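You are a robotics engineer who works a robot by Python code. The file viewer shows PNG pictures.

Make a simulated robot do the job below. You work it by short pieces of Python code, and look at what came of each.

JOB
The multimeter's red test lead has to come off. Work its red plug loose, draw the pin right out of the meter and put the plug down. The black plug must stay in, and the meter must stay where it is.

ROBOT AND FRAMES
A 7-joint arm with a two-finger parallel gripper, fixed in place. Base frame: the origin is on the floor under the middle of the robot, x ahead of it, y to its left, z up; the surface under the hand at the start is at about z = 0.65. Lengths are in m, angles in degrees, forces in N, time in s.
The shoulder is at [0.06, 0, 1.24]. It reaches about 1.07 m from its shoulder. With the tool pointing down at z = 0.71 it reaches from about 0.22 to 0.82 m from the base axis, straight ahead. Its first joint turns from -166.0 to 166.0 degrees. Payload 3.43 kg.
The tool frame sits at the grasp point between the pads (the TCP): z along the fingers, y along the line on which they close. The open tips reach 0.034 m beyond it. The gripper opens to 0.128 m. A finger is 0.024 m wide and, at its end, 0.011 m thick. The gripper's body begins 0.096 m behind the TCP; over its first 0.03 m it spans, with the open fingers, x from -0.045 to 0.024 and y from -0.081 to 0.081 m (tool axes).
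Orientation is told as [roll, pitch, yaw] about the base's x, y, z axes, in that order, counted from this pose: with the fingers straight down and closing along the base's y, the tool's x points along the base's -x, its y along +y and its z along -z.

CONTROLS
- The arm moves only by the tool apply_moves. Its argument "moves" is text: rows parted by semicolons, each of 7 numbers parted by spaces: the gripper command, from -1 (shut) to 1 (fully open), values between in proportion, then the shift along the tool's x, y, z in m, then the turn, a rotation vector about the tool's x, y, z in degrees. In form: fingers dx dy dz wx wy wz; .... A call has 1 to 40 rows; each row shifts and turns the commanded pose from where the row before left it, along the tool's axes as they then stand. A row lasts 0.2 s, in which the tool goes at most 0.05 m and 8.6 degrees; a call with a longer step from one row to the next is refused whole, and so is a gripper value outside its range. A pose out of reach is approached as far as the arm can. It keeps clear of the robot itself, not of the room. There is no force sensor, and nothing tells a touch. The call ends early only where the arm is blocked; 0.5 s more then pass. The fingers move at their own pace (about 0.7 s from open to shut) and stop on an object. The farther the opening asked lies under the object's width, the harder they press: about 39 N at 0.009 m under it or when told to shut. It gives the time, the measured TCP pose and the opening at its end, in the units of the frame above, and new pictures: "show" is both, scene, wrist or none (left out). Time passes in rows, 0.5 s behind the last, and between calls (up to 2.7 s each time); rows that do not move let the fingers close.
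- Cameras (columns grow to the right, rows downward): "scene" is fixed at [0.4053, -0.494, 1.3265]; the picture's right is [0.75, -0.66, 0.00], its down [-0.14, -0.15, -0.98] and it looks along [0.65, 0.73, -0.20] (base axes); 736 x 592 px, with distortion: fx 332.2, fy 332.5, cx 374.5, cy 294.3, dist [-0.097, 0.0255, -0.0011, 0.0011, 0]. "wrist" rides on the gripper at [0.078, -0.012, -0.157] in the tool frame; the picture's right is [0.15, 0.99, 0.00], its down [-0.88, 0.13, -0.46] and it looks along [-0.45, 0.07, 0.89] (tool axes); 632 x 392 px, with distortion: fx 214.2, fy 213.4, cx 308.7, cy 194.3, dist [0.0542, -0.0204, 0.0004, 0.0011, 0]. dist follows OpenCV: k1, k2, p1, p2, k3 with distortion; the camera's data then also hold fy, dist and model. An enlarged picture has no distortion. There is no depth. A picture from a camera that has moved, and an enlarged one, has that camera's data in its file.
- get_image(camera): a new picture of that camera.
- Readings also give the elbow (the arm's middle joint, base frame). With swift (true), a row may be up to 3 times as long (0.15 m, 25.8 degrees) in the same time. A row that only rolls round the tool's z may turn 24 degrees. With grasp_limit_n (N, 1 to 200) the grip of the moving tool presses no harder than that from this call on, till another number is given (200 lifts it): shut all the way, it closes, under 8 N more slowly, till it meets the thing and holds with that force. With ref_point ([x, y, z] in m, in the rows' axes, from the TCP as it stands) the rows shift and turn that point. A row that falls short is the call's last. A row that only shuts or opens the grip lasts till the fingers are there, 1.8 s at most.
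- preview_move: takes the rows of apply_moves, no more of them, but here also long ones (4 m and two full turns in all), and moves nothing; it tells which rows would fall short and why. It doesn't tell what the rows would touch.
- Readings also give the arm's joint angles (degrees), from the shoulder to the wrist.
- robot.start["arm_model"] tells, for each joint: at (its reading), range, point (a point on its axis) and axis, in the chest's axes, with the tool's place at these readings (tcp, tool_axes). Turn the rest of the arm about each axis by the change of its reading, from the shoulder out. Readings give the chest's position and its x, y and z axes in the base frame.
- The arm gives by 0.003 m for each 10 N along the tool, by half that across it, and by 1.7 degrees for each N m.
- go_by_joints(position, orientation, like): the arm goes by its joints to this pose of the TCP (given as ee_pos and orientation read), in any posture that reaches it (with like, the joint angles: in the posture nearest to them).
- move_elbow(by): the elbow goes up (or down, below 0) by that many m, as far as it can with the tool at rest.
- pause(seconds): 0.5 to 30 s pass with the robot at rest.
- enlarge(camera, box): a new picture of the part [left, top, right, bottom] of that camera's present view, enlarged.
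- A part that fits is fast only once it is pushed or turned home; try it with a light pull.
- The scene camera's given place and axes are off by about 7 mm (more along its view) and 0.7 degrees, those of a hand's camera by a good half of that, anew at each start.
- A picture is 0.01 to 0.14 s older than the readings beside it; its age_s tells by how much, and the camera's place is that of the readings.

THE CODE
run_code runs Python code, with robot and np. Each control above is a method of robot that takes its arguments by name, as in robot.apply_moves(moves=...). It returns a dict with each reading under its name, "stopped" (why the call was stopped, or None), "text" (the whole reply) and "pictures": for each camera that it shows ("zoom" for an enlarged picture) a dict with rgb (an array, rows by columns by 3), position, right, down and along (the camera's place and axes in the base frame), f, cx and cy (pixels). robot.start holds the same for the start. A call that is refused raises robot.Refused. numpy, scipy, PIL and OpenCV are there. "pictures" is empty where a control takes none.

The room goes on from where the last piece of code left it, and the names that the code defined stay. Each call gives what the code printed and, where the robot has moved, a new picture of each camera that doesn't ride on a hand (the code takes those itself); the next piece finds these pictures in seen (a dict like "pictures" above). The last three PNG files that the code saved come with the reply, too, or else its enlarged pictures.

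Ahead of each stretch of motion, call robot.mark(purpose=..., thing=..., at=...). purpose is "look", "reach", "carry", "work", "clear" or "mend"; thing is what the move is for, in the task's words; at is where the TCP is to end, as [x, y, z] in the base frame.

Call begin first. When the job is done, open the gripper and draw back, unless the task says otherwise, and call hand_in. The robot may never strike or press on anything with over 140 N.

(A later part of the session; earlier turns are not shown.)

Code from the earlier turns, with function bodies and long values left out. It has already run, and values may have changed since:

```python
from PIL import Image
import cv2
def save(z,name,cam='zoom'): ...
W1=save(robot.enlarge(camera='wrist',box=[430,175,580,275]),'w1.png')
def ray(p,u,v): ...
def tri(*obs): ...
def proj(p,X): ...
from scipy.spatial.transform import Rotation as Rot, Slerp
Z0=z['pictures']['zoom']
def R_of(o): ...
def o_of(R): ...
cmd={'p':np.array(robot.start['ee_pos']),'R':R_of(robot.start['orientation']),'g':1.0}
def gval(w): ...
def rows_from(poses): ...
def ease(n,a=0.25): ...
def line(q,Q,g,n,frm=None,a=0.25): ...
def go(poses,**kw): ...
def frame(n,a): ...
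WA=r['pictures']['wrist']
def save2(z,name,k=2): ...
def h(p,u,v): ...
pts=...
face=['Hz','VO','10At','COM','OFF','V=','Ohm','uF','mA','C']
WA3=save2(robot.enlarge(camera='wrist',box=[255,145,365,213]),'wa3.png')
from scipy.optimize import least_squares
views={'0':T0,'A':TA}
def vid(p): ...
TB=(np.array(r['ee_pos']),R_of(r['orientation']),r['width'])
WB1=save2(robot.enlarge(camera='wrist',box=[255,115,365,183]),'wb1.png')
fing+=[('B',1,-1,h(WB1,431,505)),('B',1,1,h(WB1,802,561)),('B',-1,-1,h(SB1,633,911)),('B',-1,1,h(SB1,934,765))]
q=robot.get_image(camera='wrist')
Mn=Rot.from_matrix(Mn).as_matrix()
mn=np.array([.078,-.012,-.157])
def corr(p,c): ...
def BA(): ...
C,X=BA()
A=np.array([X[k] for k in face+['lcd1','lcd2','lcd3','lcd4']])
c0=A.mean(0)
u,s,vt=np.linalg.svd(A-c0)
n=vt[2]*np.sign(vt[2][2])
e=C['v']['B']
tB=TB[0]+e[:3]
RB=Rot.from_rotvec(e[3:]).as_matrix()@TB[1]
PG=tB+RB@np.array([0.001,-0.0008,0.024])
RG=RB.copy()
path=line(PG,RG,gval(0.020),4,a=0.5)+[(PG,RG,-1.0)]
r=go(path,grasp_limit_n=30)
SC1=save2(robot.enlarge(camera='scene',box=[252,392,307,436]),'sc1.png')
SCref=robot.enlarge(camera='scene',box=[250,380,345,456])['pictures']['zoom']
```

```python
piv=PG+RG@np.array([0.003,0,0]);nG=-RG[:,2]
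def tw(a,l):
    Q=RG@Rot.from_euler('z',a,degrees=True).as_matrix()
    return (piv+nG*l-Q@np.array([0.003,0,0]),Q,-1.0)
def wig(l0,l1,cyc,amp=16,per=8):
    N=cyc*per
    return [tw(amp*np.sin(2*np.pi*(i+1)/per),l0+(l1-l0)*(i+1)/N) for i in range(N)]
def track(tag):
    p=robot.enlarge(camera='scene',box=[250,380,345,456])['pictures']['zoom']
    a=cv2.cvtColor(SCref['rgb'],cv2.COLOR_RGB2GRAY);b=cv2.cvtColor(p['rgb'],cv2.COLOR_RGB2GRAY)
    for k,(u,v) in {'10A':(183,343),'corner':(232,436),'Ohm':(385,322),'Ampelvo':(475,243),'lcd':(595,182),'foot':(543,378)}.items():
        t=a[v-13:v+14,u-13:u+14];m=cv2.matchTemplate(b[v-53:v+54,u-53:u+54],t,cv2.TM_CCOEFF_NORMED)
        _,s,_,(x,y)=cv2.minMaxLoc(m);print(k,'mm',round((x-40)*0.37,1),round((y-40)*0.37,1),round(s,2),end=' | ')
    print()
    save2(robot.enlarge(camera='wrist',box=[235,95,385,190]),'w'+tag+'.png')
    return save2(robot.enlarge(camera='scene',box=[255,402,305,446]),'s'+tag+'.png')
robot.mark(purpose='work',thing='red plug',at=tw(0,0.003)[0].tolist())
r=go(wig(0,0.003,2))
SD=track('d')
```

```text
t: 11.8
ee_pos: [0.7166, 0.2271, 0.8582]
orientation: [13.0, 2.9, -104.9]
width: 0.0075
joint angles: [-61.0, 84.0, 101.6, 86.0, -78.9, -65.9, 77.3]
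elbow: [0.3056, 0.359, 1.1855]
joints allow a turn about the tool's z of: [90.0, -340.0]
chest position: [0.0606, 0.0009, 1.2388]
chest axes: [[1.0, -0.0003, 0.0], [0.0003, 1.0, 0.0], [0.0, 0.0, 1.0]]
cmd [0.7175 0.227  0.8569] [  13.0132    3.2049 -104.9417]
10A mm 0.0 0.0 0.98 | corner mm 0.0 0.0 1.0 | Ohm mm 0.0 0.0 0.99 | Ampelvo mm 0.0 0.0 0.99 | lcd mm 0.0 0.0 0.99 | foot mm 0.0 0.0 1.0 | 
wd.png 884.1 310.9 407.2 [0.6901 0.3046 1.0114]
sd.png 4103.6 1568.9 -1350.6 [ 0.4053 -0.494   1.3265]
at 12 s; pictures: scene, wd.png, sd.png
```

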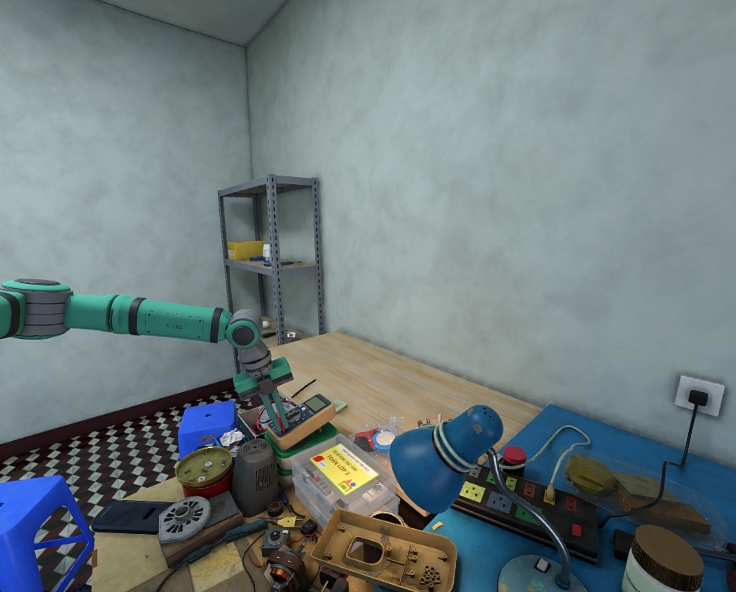

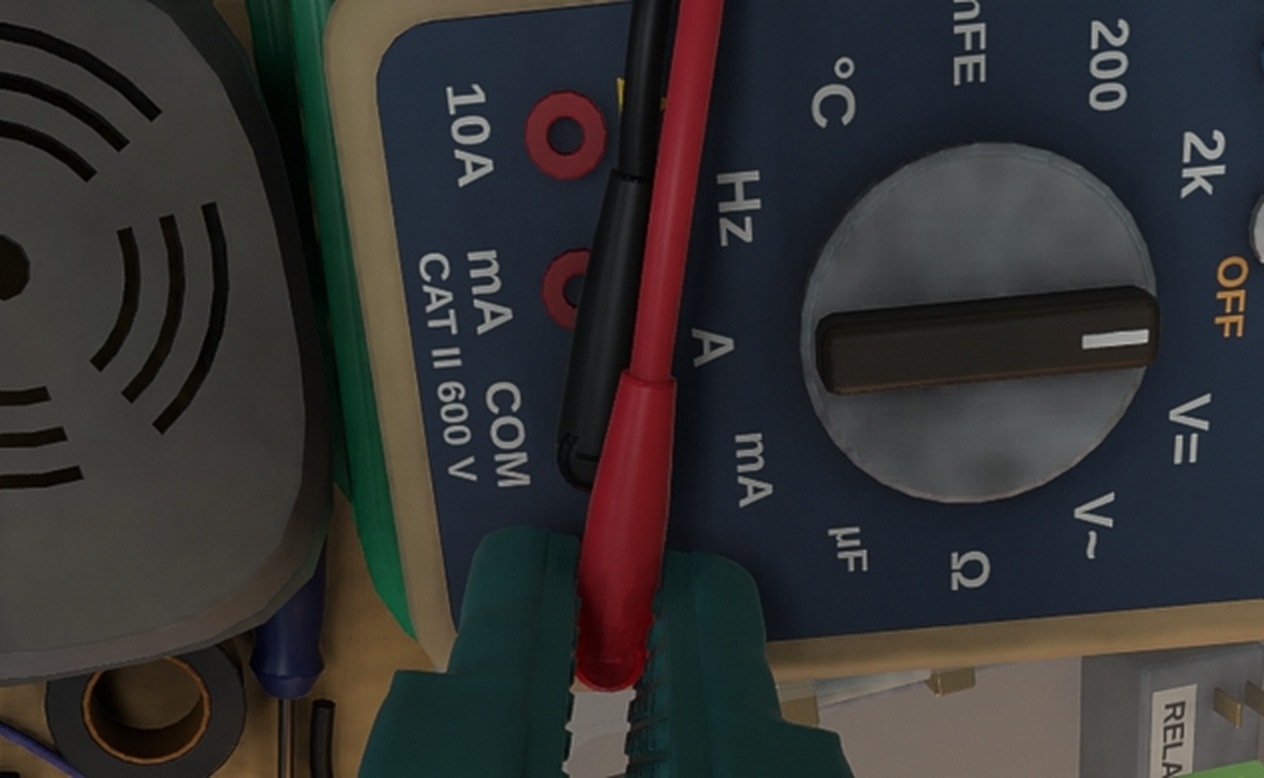

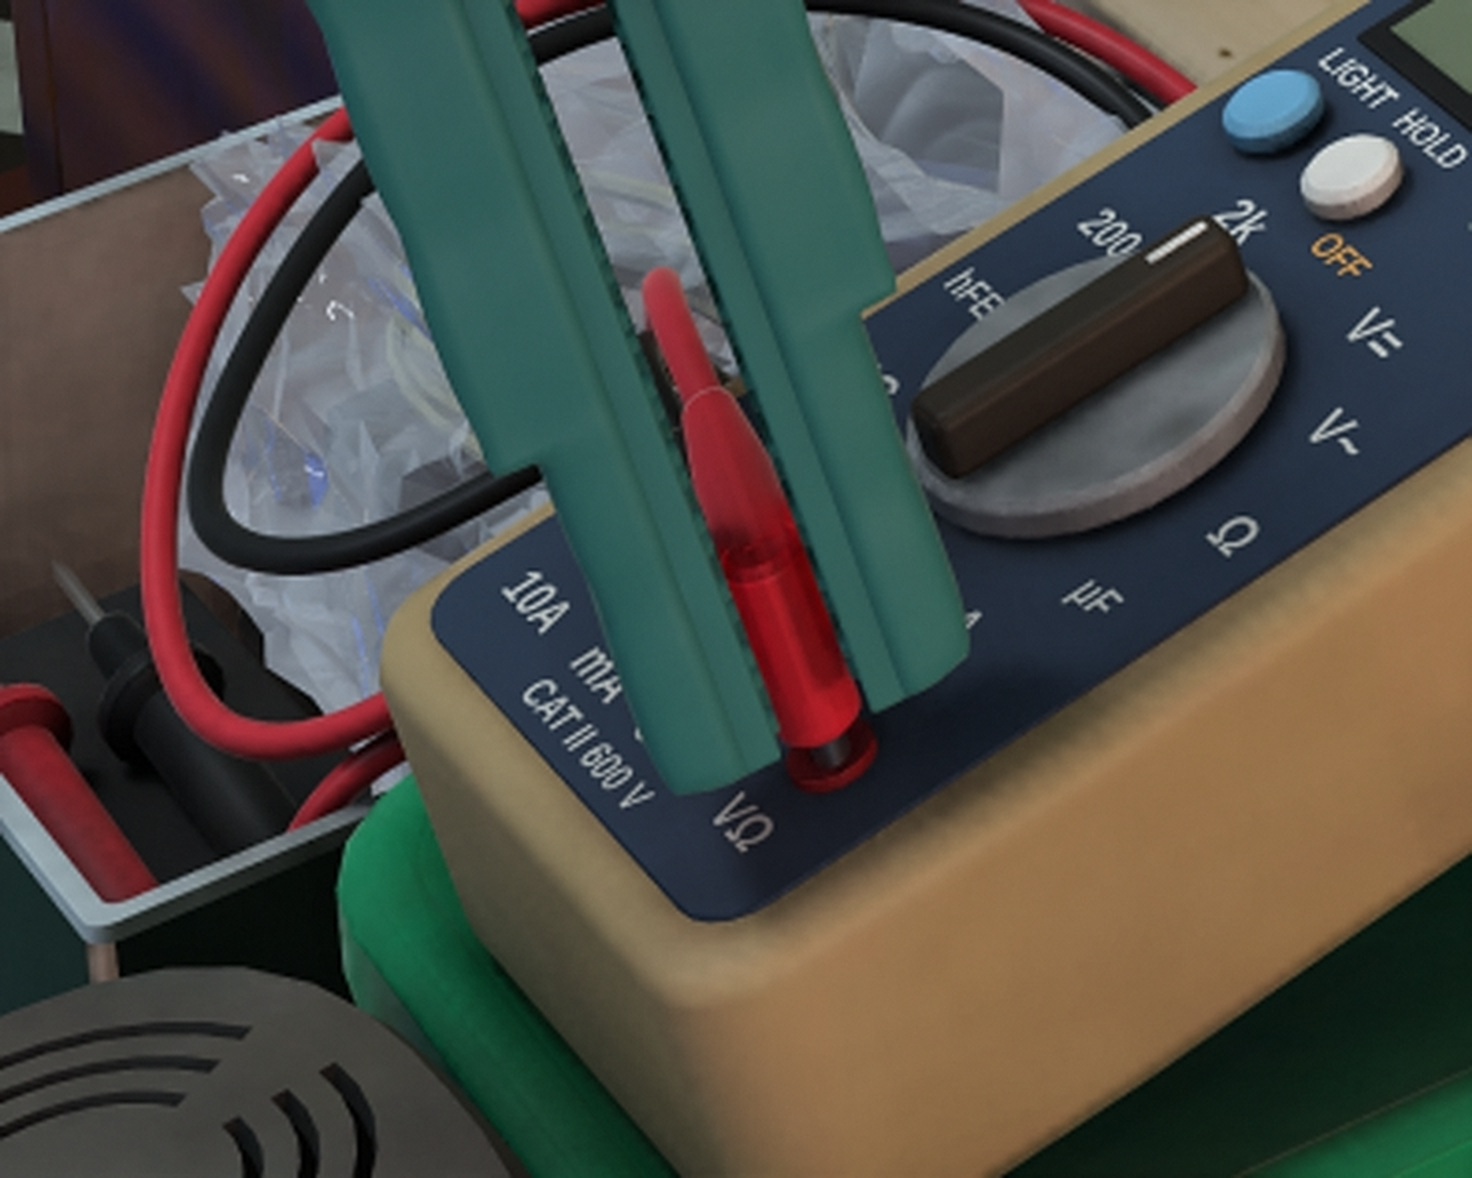

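```python
robot.mark(purpose='work',thing='red plug',at=tw(0,0.011)[0].tolist())
r=go(wig(0.003,0.011,4))
SE=track('e')
```

```text
t: 18.7
ee_pos: [0.7163, 0.2258, 0.8634]
orientation: [12.9, 2.9, -105.0]
width: 0.0075
joint angles: [-61.3, 84.4, 101.4, 86.3, -79.3, -66.3, 77.4]
elbow: [0.3032, 0.3572, 1.1892]
joints allow a turn about the tool's z of: [90.0, -340.0]
chest position: [0.0583, 0.0001, 1.2393]
chest axes: [[1.0, -0.0019, 0.0001], [0.0019, 1.0, -0.0001], [-0.0001, 0.0001, 1.0]]
cmd [0.7157 0.2271 0.8647] [  13.0132    3.2049 -104.9417]
10A mm 0.0 -0.7 0.92 | corner mm -0.7 -0.7 0.99 | Ohm mm 0.0 0.4 0.97 | Ampelvo mm 0.7 1.1 0.97 | lcd mm 1.1 1.9 0.99 | foot mm 0.0 2.2 0.99 | 
we.png 884.1 310.9 407.2 [0.6886 0.3043 1.0174]
se.png 4103.6 1568.9 -1350.6 [ 0.4053 -0.494   1.3265]
at 19 s; pictures: scene, we.png, se.png
```

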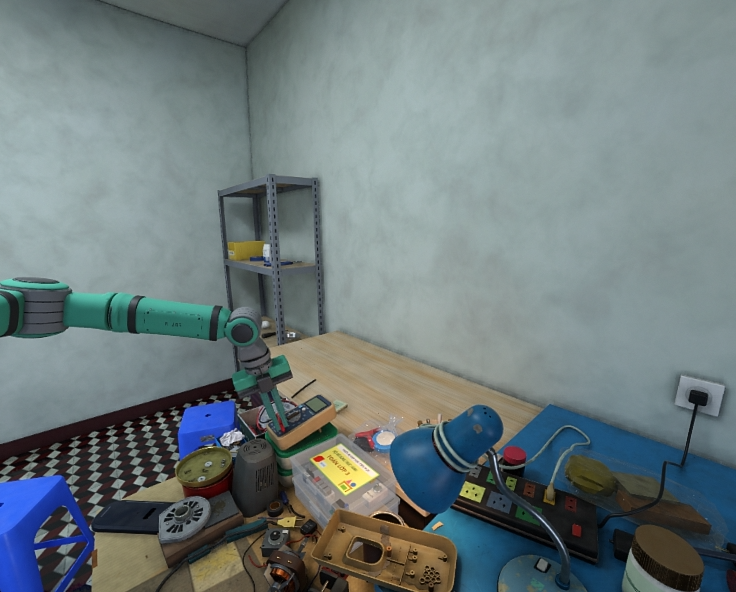

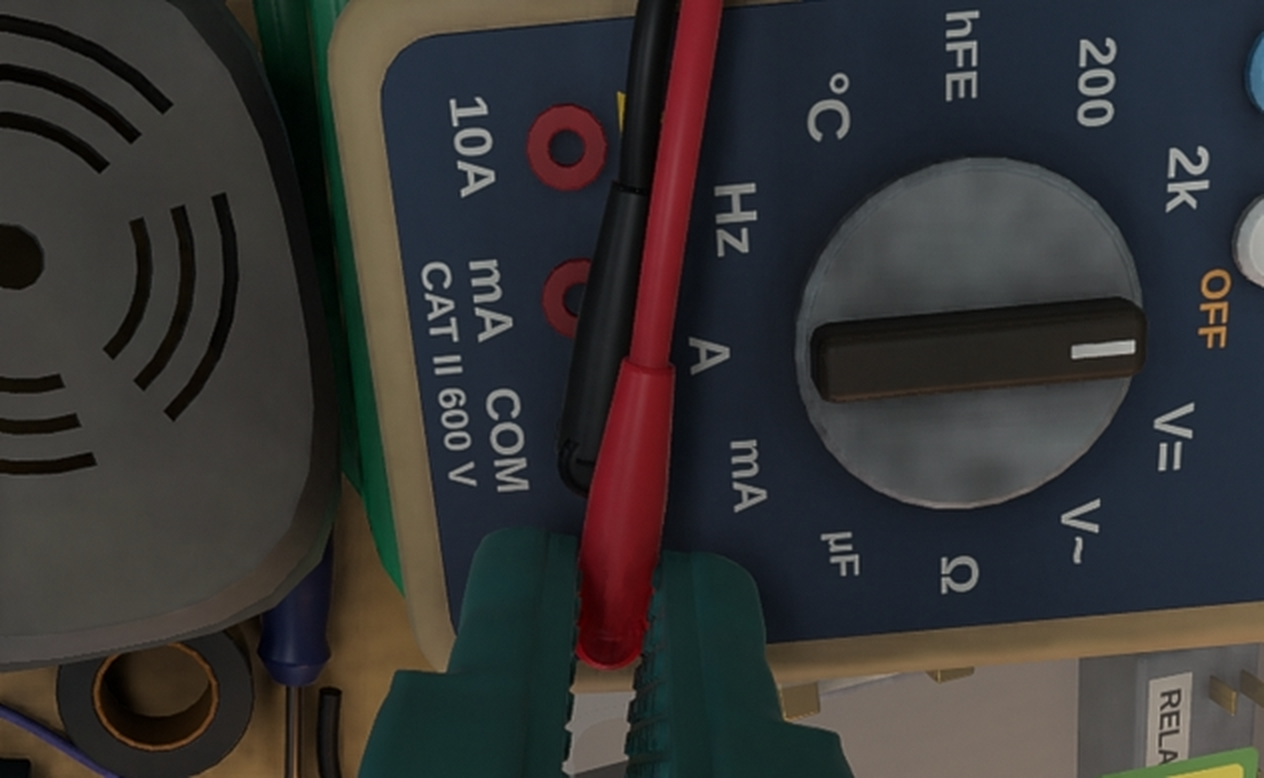

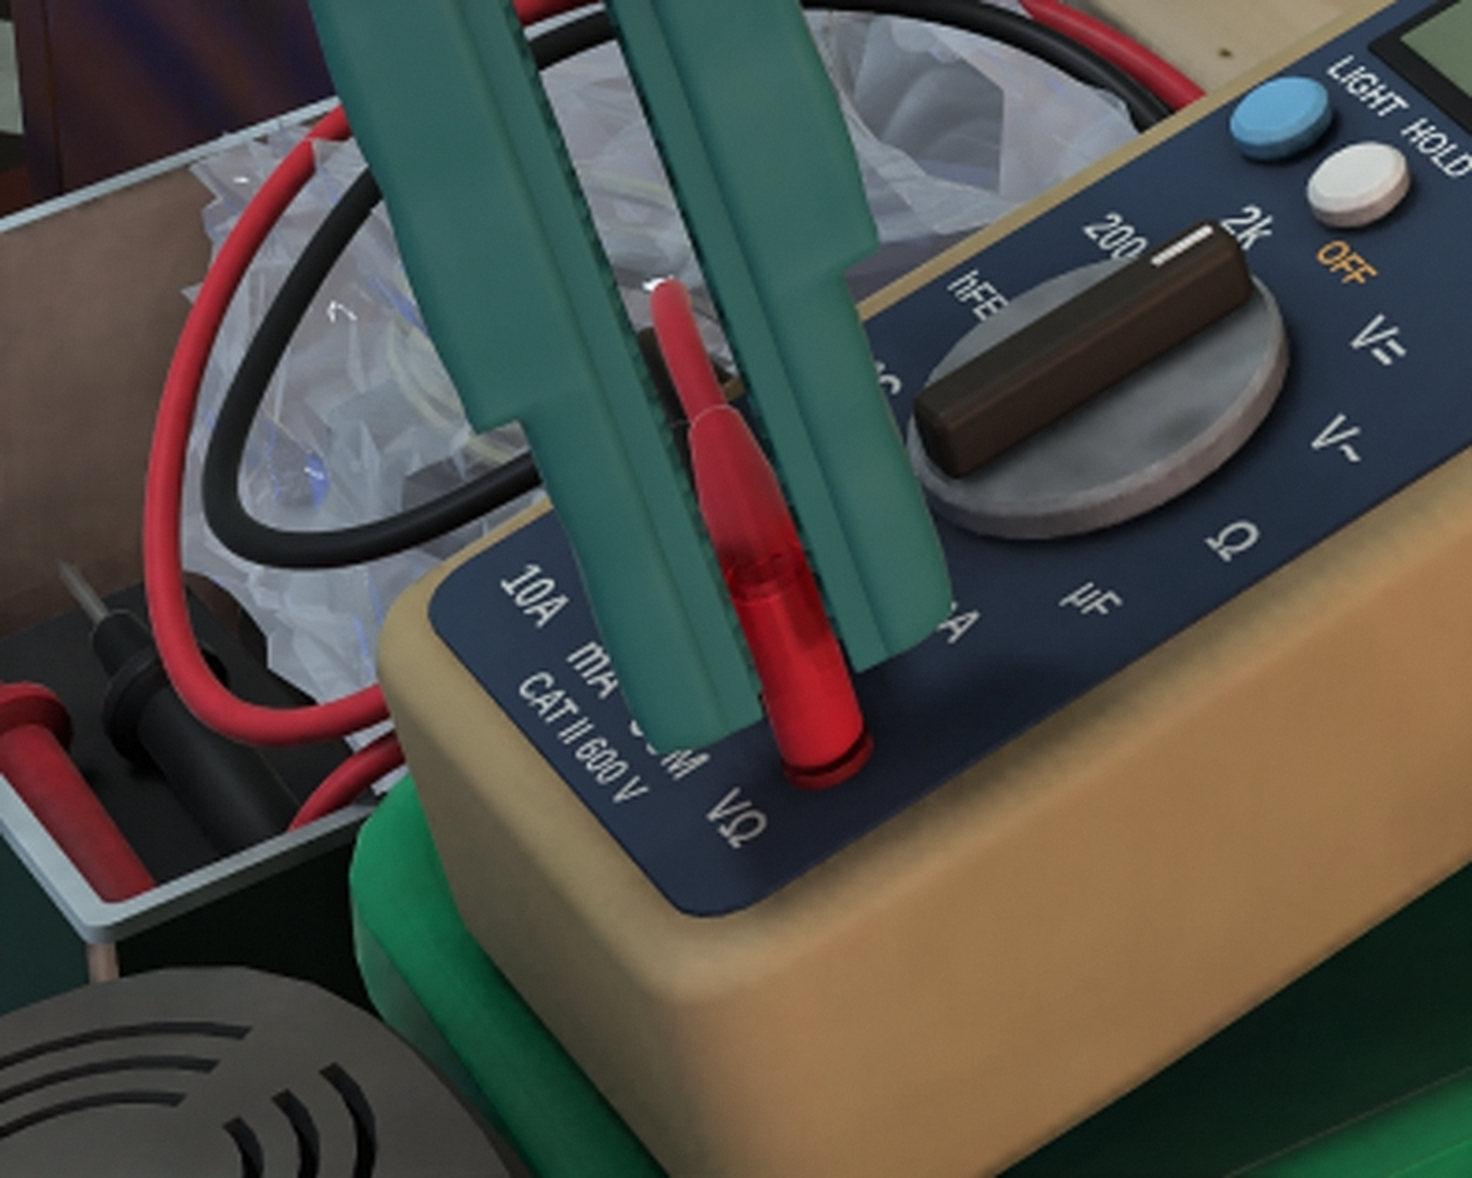

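```python
print(r['joint angles'],r['ee_pos'],r['stopped'])
SE1=save2(robot.enlarge(camera='scene',box=[250,380,345,456]),'se1.png')
a=cv2.cvtColor(SCref['rgb'],cv2.COLOR_RGB2GRAY);b=cv2.cvtColor(SE1['rgb'],cv2.COLOR_RGB2GRAY)
Image.fromarray(np.dstack([a,b,b])).resize((1472,1178),Image.LANCZOS).save('diff.png')
SE2=robot.enlarge(camera='scene',box=[230,370,410,515])['pictures']['zoom']
a=cv2.cvtColor(Z0['rgb'],cv2.COLOR_RGB2GRAY);b=cv2.cvtColor(SE2['rgb'],cv2.COLOR_RGB2GRAY)
Image.fromarray(np.dstack([a,b,b])).resize((1472,1178),Image.LANCZOS).save('diff2.png')
```

```text
[-61.3, 84.4, 101.4, 86.3, -79.3, -66.3, 77.4] [0.7163, 0.2258, 0.8634] None
se1.png 2394.2 941.7 -622.1 [ 0.4053 -0.494   1.3265]
at 19 s; pictures: se1.png, diff.png, diff2.png
```

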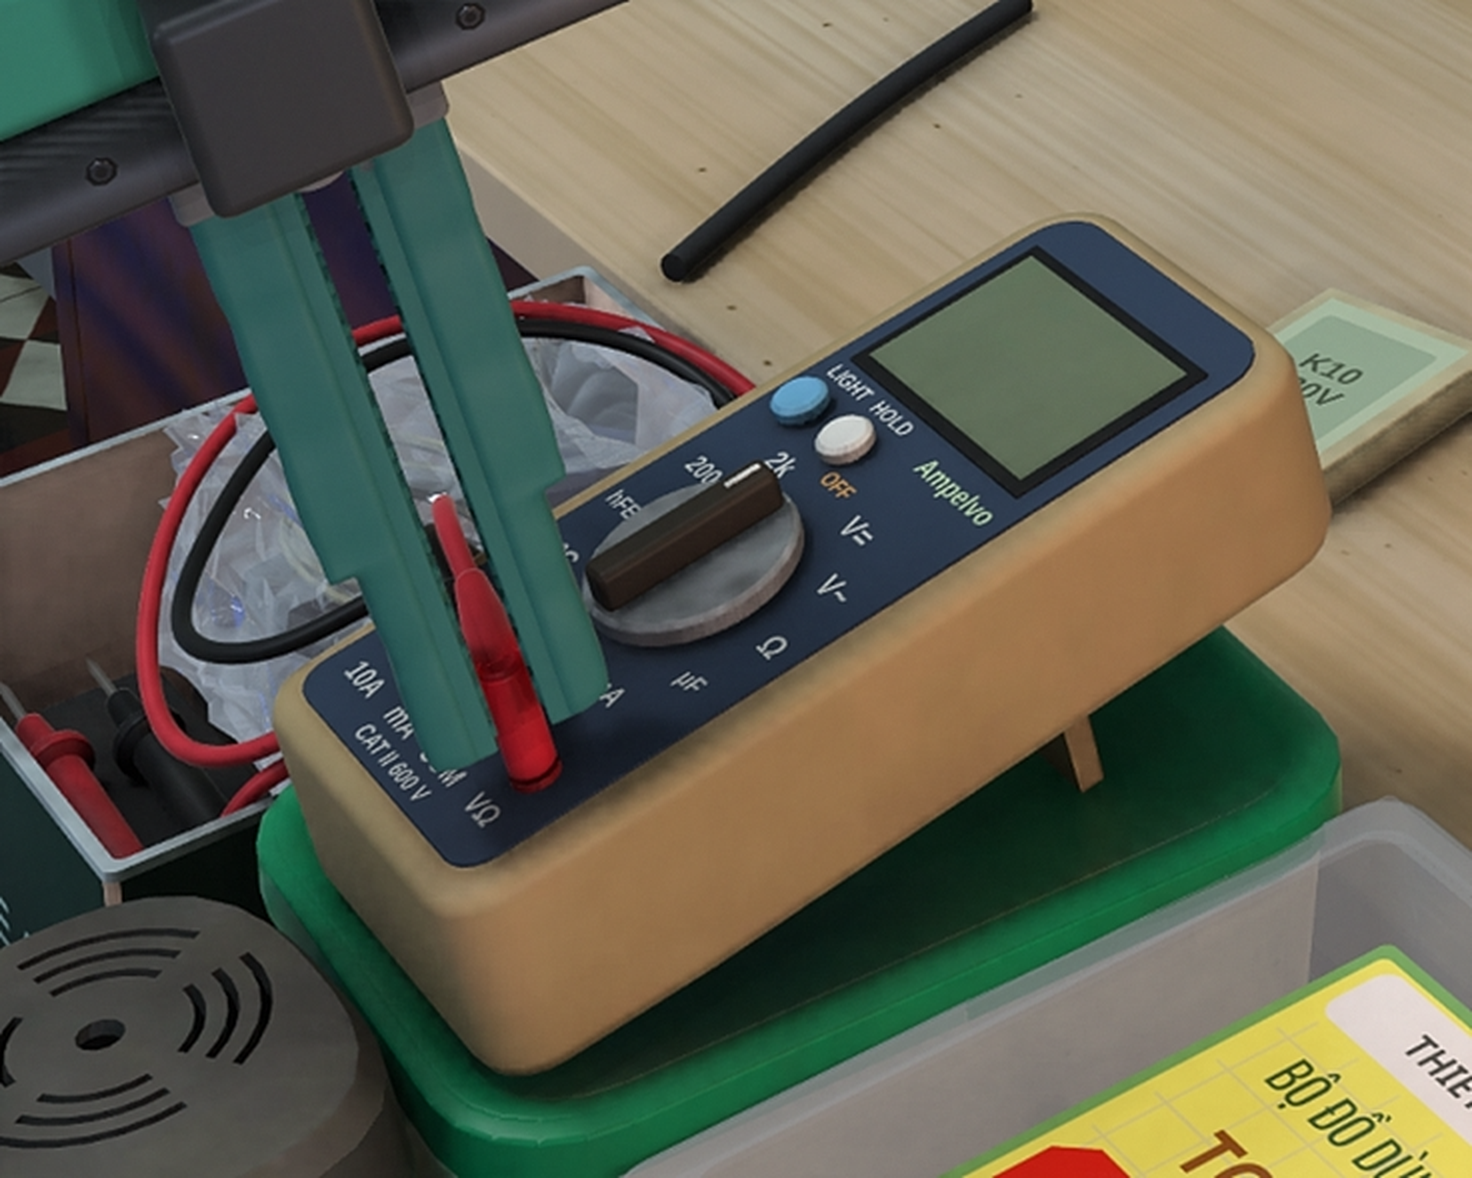

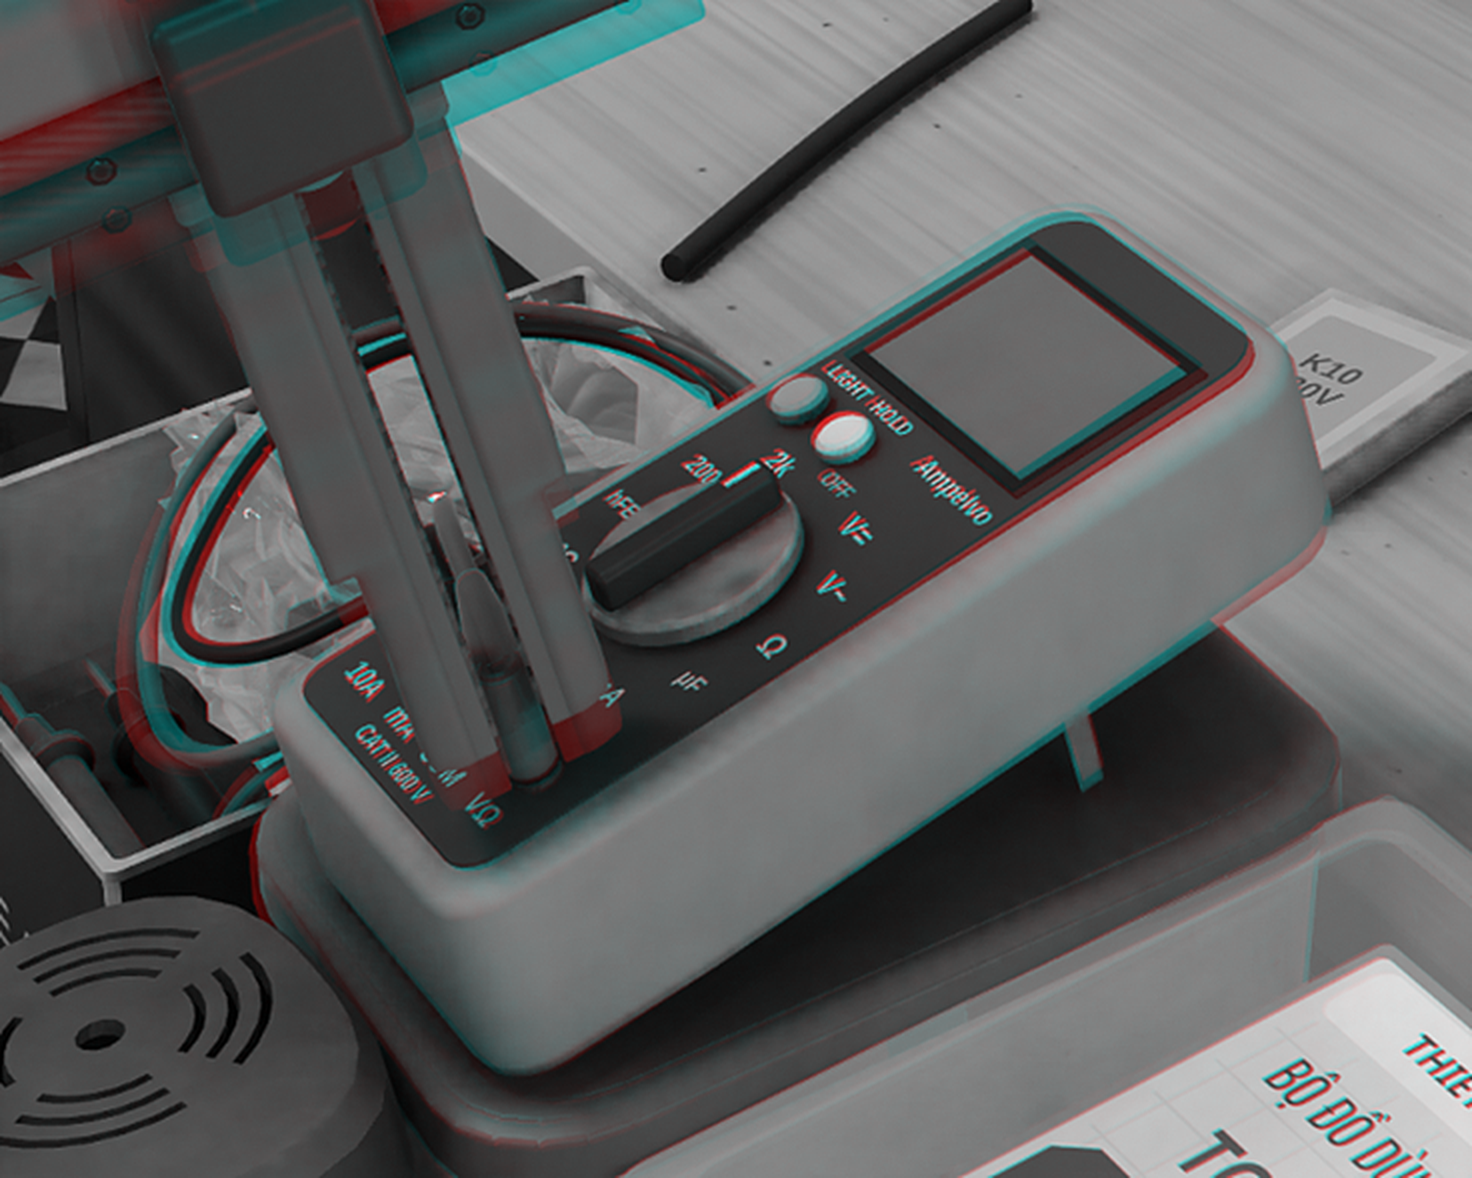

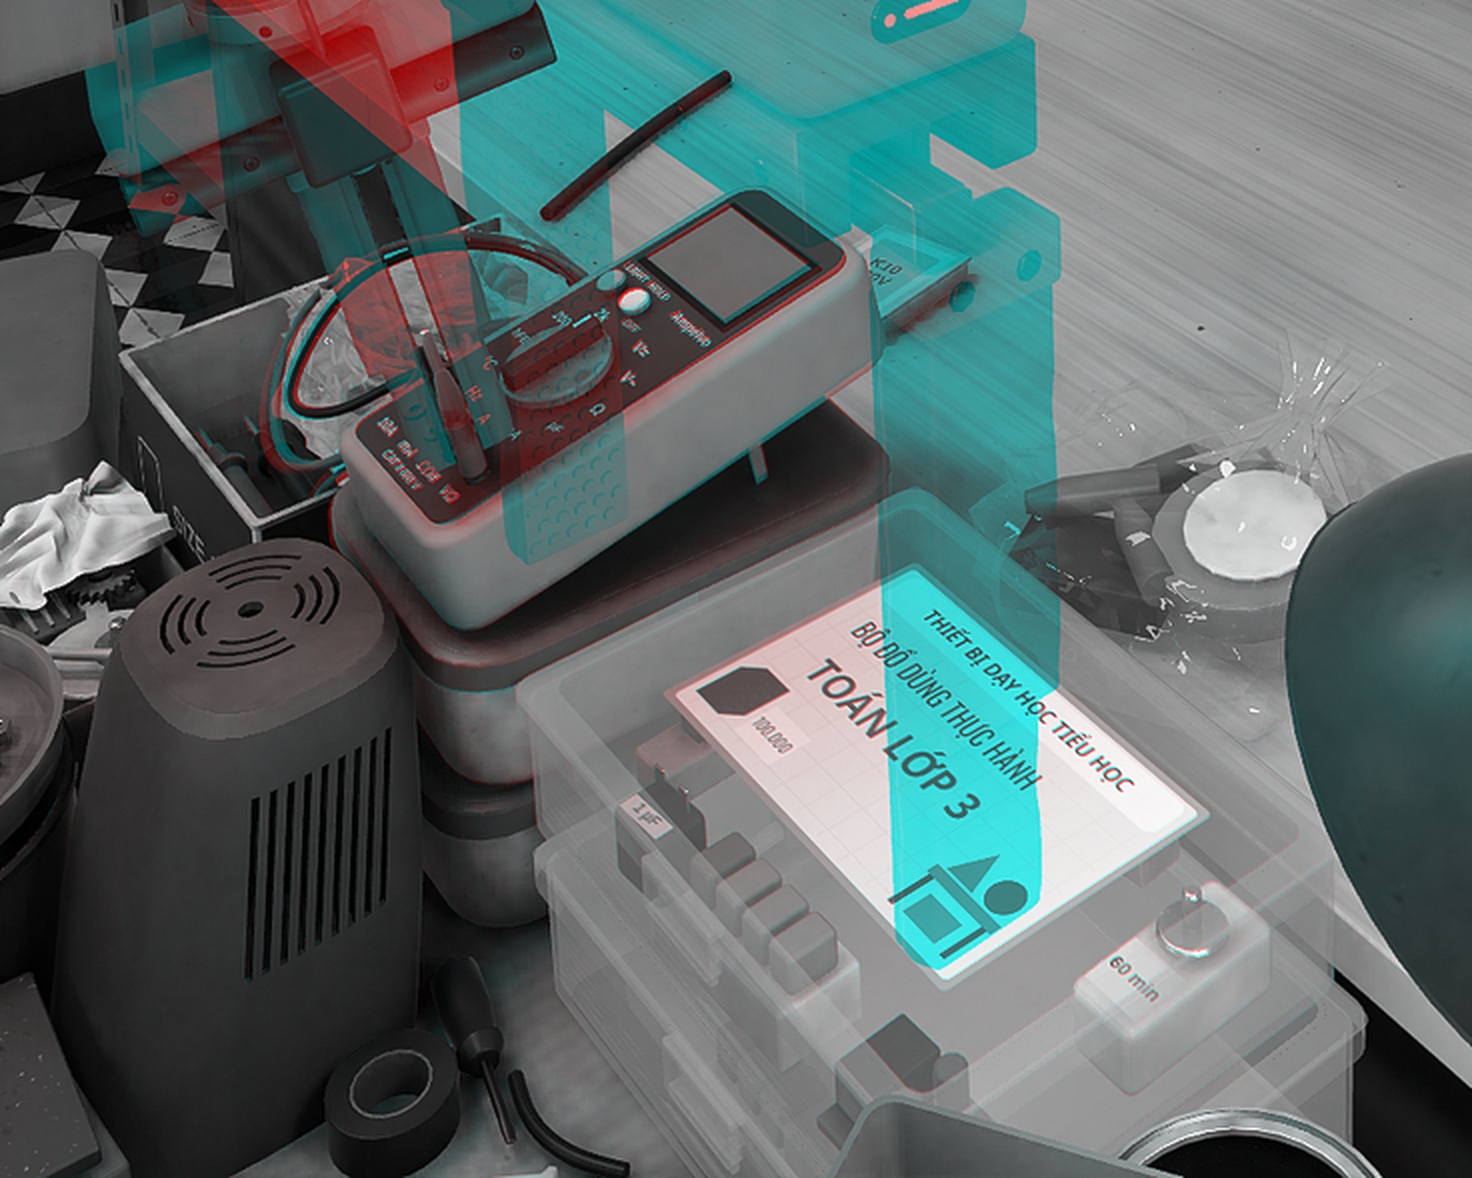

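```python
AM=robot.start['arm_model']
def fk(q):
    R=np.eye(3);t=np.zeros(3)
    for i in range(7):
        Ri=Rot.from_rotvec(np.array(AM['axis'][i])/np.linalg.norm(AM['axis'][i])*np.radians(q[i]-AM['at'][i])).as_matrix();p=np.array(AM['point'][i])
        t=t+R@(p-Ri@p);R=R@Ri
    return R@np.array(AM['tcp'])+t+[0.06,0,1.24],R@np.array(AM['tool_axes']).T
for k,q in {'B':[-61.8,85.5,100.9,87.8,-79.8,-67.0,76.6],'C':[-61.0,83.5,101.6,85.6,-78.4,-65.8,77.7],'D':[-61.0,84.0,101.6,86.0,-78.9,-65.9,77.3],'E':r['joint angles']}.items():
    p,R=fk(q);print(k,p,o_of(R),RG.T@(p-PG))
def cc(p): return corr(p,C)
for nm,(p,a,b) in {'C':(SC1,(795,1045),(890,1000)),'D':(SD,(780,757),(876,712)),'E':(SE,(762,717),(858,671))}.items():
    for l in (0,.003,.011):
        t,R,_=tw(0,l);print(nm,l,[proj(cc(p),t+R@np.array([-.0116,sy*.0048,.034]))*2 for sy in (-1,1)],a,b)
WE2=save2(robot.enlarge(camera='wrist',box=[275,135,345,185]),'we2.png')
SE3=save2(robot.enlarge(camera='scene',box=[270,412,294,434]),'se3.png')
```

```text
B [0.7126 0.2262 0.8775] [  12.9339    3.0378 -104.8617] [-0.0009  0.0002 -0.0242]
C [0.718  0.2277 0.8547] [  13.0645    3.0572 -105.0459] [ 0.0007 -0.0002 -0.0007]
D [0.7175 0.2257 0.8591] [  13.037     2.9046 -104.9341] [-0.0011  0.0008 -0.0051]
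E [0.7157 0.228  0.8639] [  12.8709    2.9034 -104.8908] [ 0.0009 -0.0004 -0.0103]
C 0 [array([ 796.6103, 1045.8283]), array([ 890.7552, 1000.1522])] (795, 1045) (890, 1000)
C 0.003 [array([ 787.8882, 1022.4781]), array([882.1887, 976.8447])] (795, 1045) (890, 1000)
C 0.011 [array([764.5213, 959.9219]), array([859.2391, 914.4044])] (795, 1045) (890, 1000)
D 0 [array([788.3876, 783.3651]), array([881.8175, 738.0358])] (780, 757) (876, 712)
D 0.003 [array([779.7317, 760.1921]), array([873.3161, 714.9053])] (780, 757) (876, 712)
D 0.011 [array([756.5423, 698.111 ]), array([850.5408, 652.9391])] (780, 757) (876, 712)
E 0 [array([788.3876, 783.3651]), array([881.8175, 738.0358])] (762, 717) (858, 671)
E 0.003 [array([779.7317, 760.1921]), array([873.3161, 714.9053])] (762, 717) (858, 671)
E 0.011 [array([756.5423, 698.111 ]), array([850.5408, 652.9391])] (762, 717) (858, 671)
we2.png 1670.1 305.8 462.2 [0.6886 0.3043 1.0174]
se3.png 4710.2 1713.2 -1575.1 [ 0.4053 -0.494   1.3265]
at 19 s; pictures: we2.png, se3.png
```

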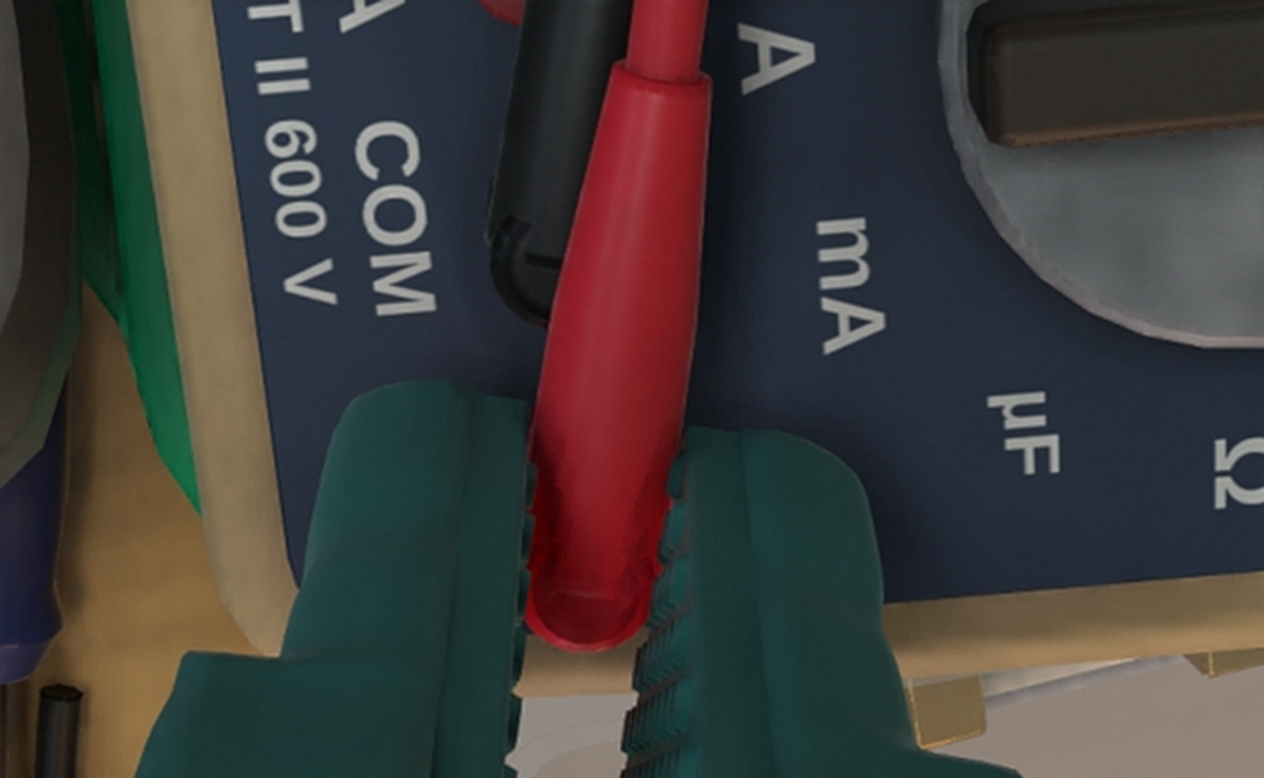

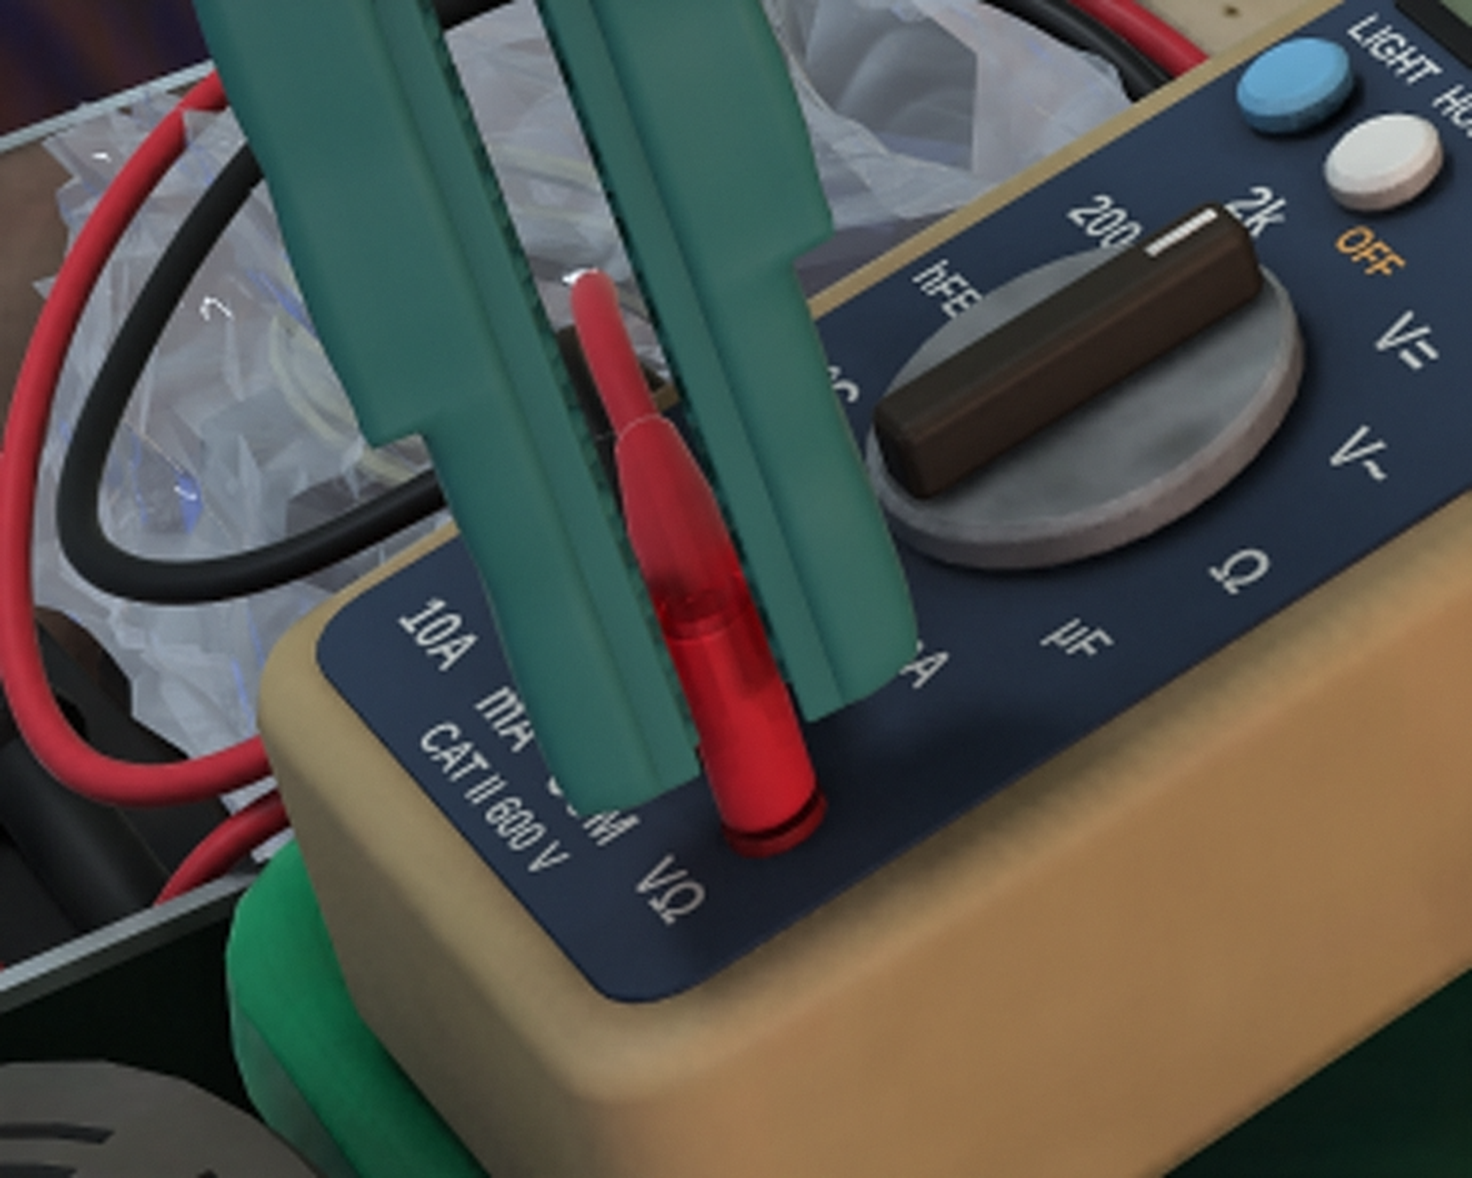

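```python
n2=np.array([-0.2248,0.008,0.9743]);n2/=np.linalg.norm(n2)
RG2=frame(n2,RG[:,0]);print(Rot.from_matrix(RG.T@RG2).as_rotvec(degrees=True))
pl=PG+RG@np.array([0.0032,0,0.026])
PG2=pl-RG2@np.array([0.0032,0,0.026])
robot.mark(purpose='mend',thing='red plug',at=PG2.tolist())
p1,R1,_=tw(0,0.009)
path=[(p1,R1,gval(0.018)),(p1,R1,gval(0.018))]
path+=line(PG2,RG2,gval(0.018),3,frm=path[-1],a=0.5)
r=go(path)
TF=(np.array(r['ee_pos']),R_of(r['orientation']),r['width']);views={'F':TF,**views}
SF=track('f')
SF1=save2(robot.enlarge(camera='scene',box=[250,380,345,456]),'sf1.png')
WF=robot.enlarge(camera='wrist',box=[235,95,385,190])['pictures']['zoom']
```

```text
[ 0.3465 -0.2474 -0.0007]
t: 19.9
ee_pos: [0.7181, 0.2283, 0.8551]
orientation: [12.5, 3.1, -105.0]
width: 0.0175
joint angles: [-60.6, 83.6, 101.8, 85.1, -78.8, -66.2, 77.8]
elbow: [0.3063, 0.3572, 1.1833]
joints allow a turn about the tool's z of: [90.0, -340.0]
chest position: [0.0591, -0.0004, 1.2388]
chest axes: [[1.0, -0.0003, 0.0001], [0.0003, 1.0, -0.0001], [-0.0001, 0.0001, 1.0]]
cmd [0.7184 0.2271 0.8541] [  12.6638    2.9636 -104.996 ]
10A mm -0.4 1.1 0.58 | corner mm -0.7 1.5 0.98 | Ohm mm -0.4 1.9 0.93 | Ampelvo mm 0.0 1.9 0.95 | lcd mm 0.4 1.9 0.98 | foot mm 0.4 2.2 0.99 | 
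wf.png 884.1 310.9 407.2 [0.6918 0.3044 1.0075]
sf.png 4103.6 1568.9 -1350.6 [ 0.4053 -0.494   1.3265]
sf1.png 2394.2 941.7 -622.1 [ 0.4053 -0.494   1.3265]
at 20 s; pictures: scene, wf.png, sf.png, sf1.png
```

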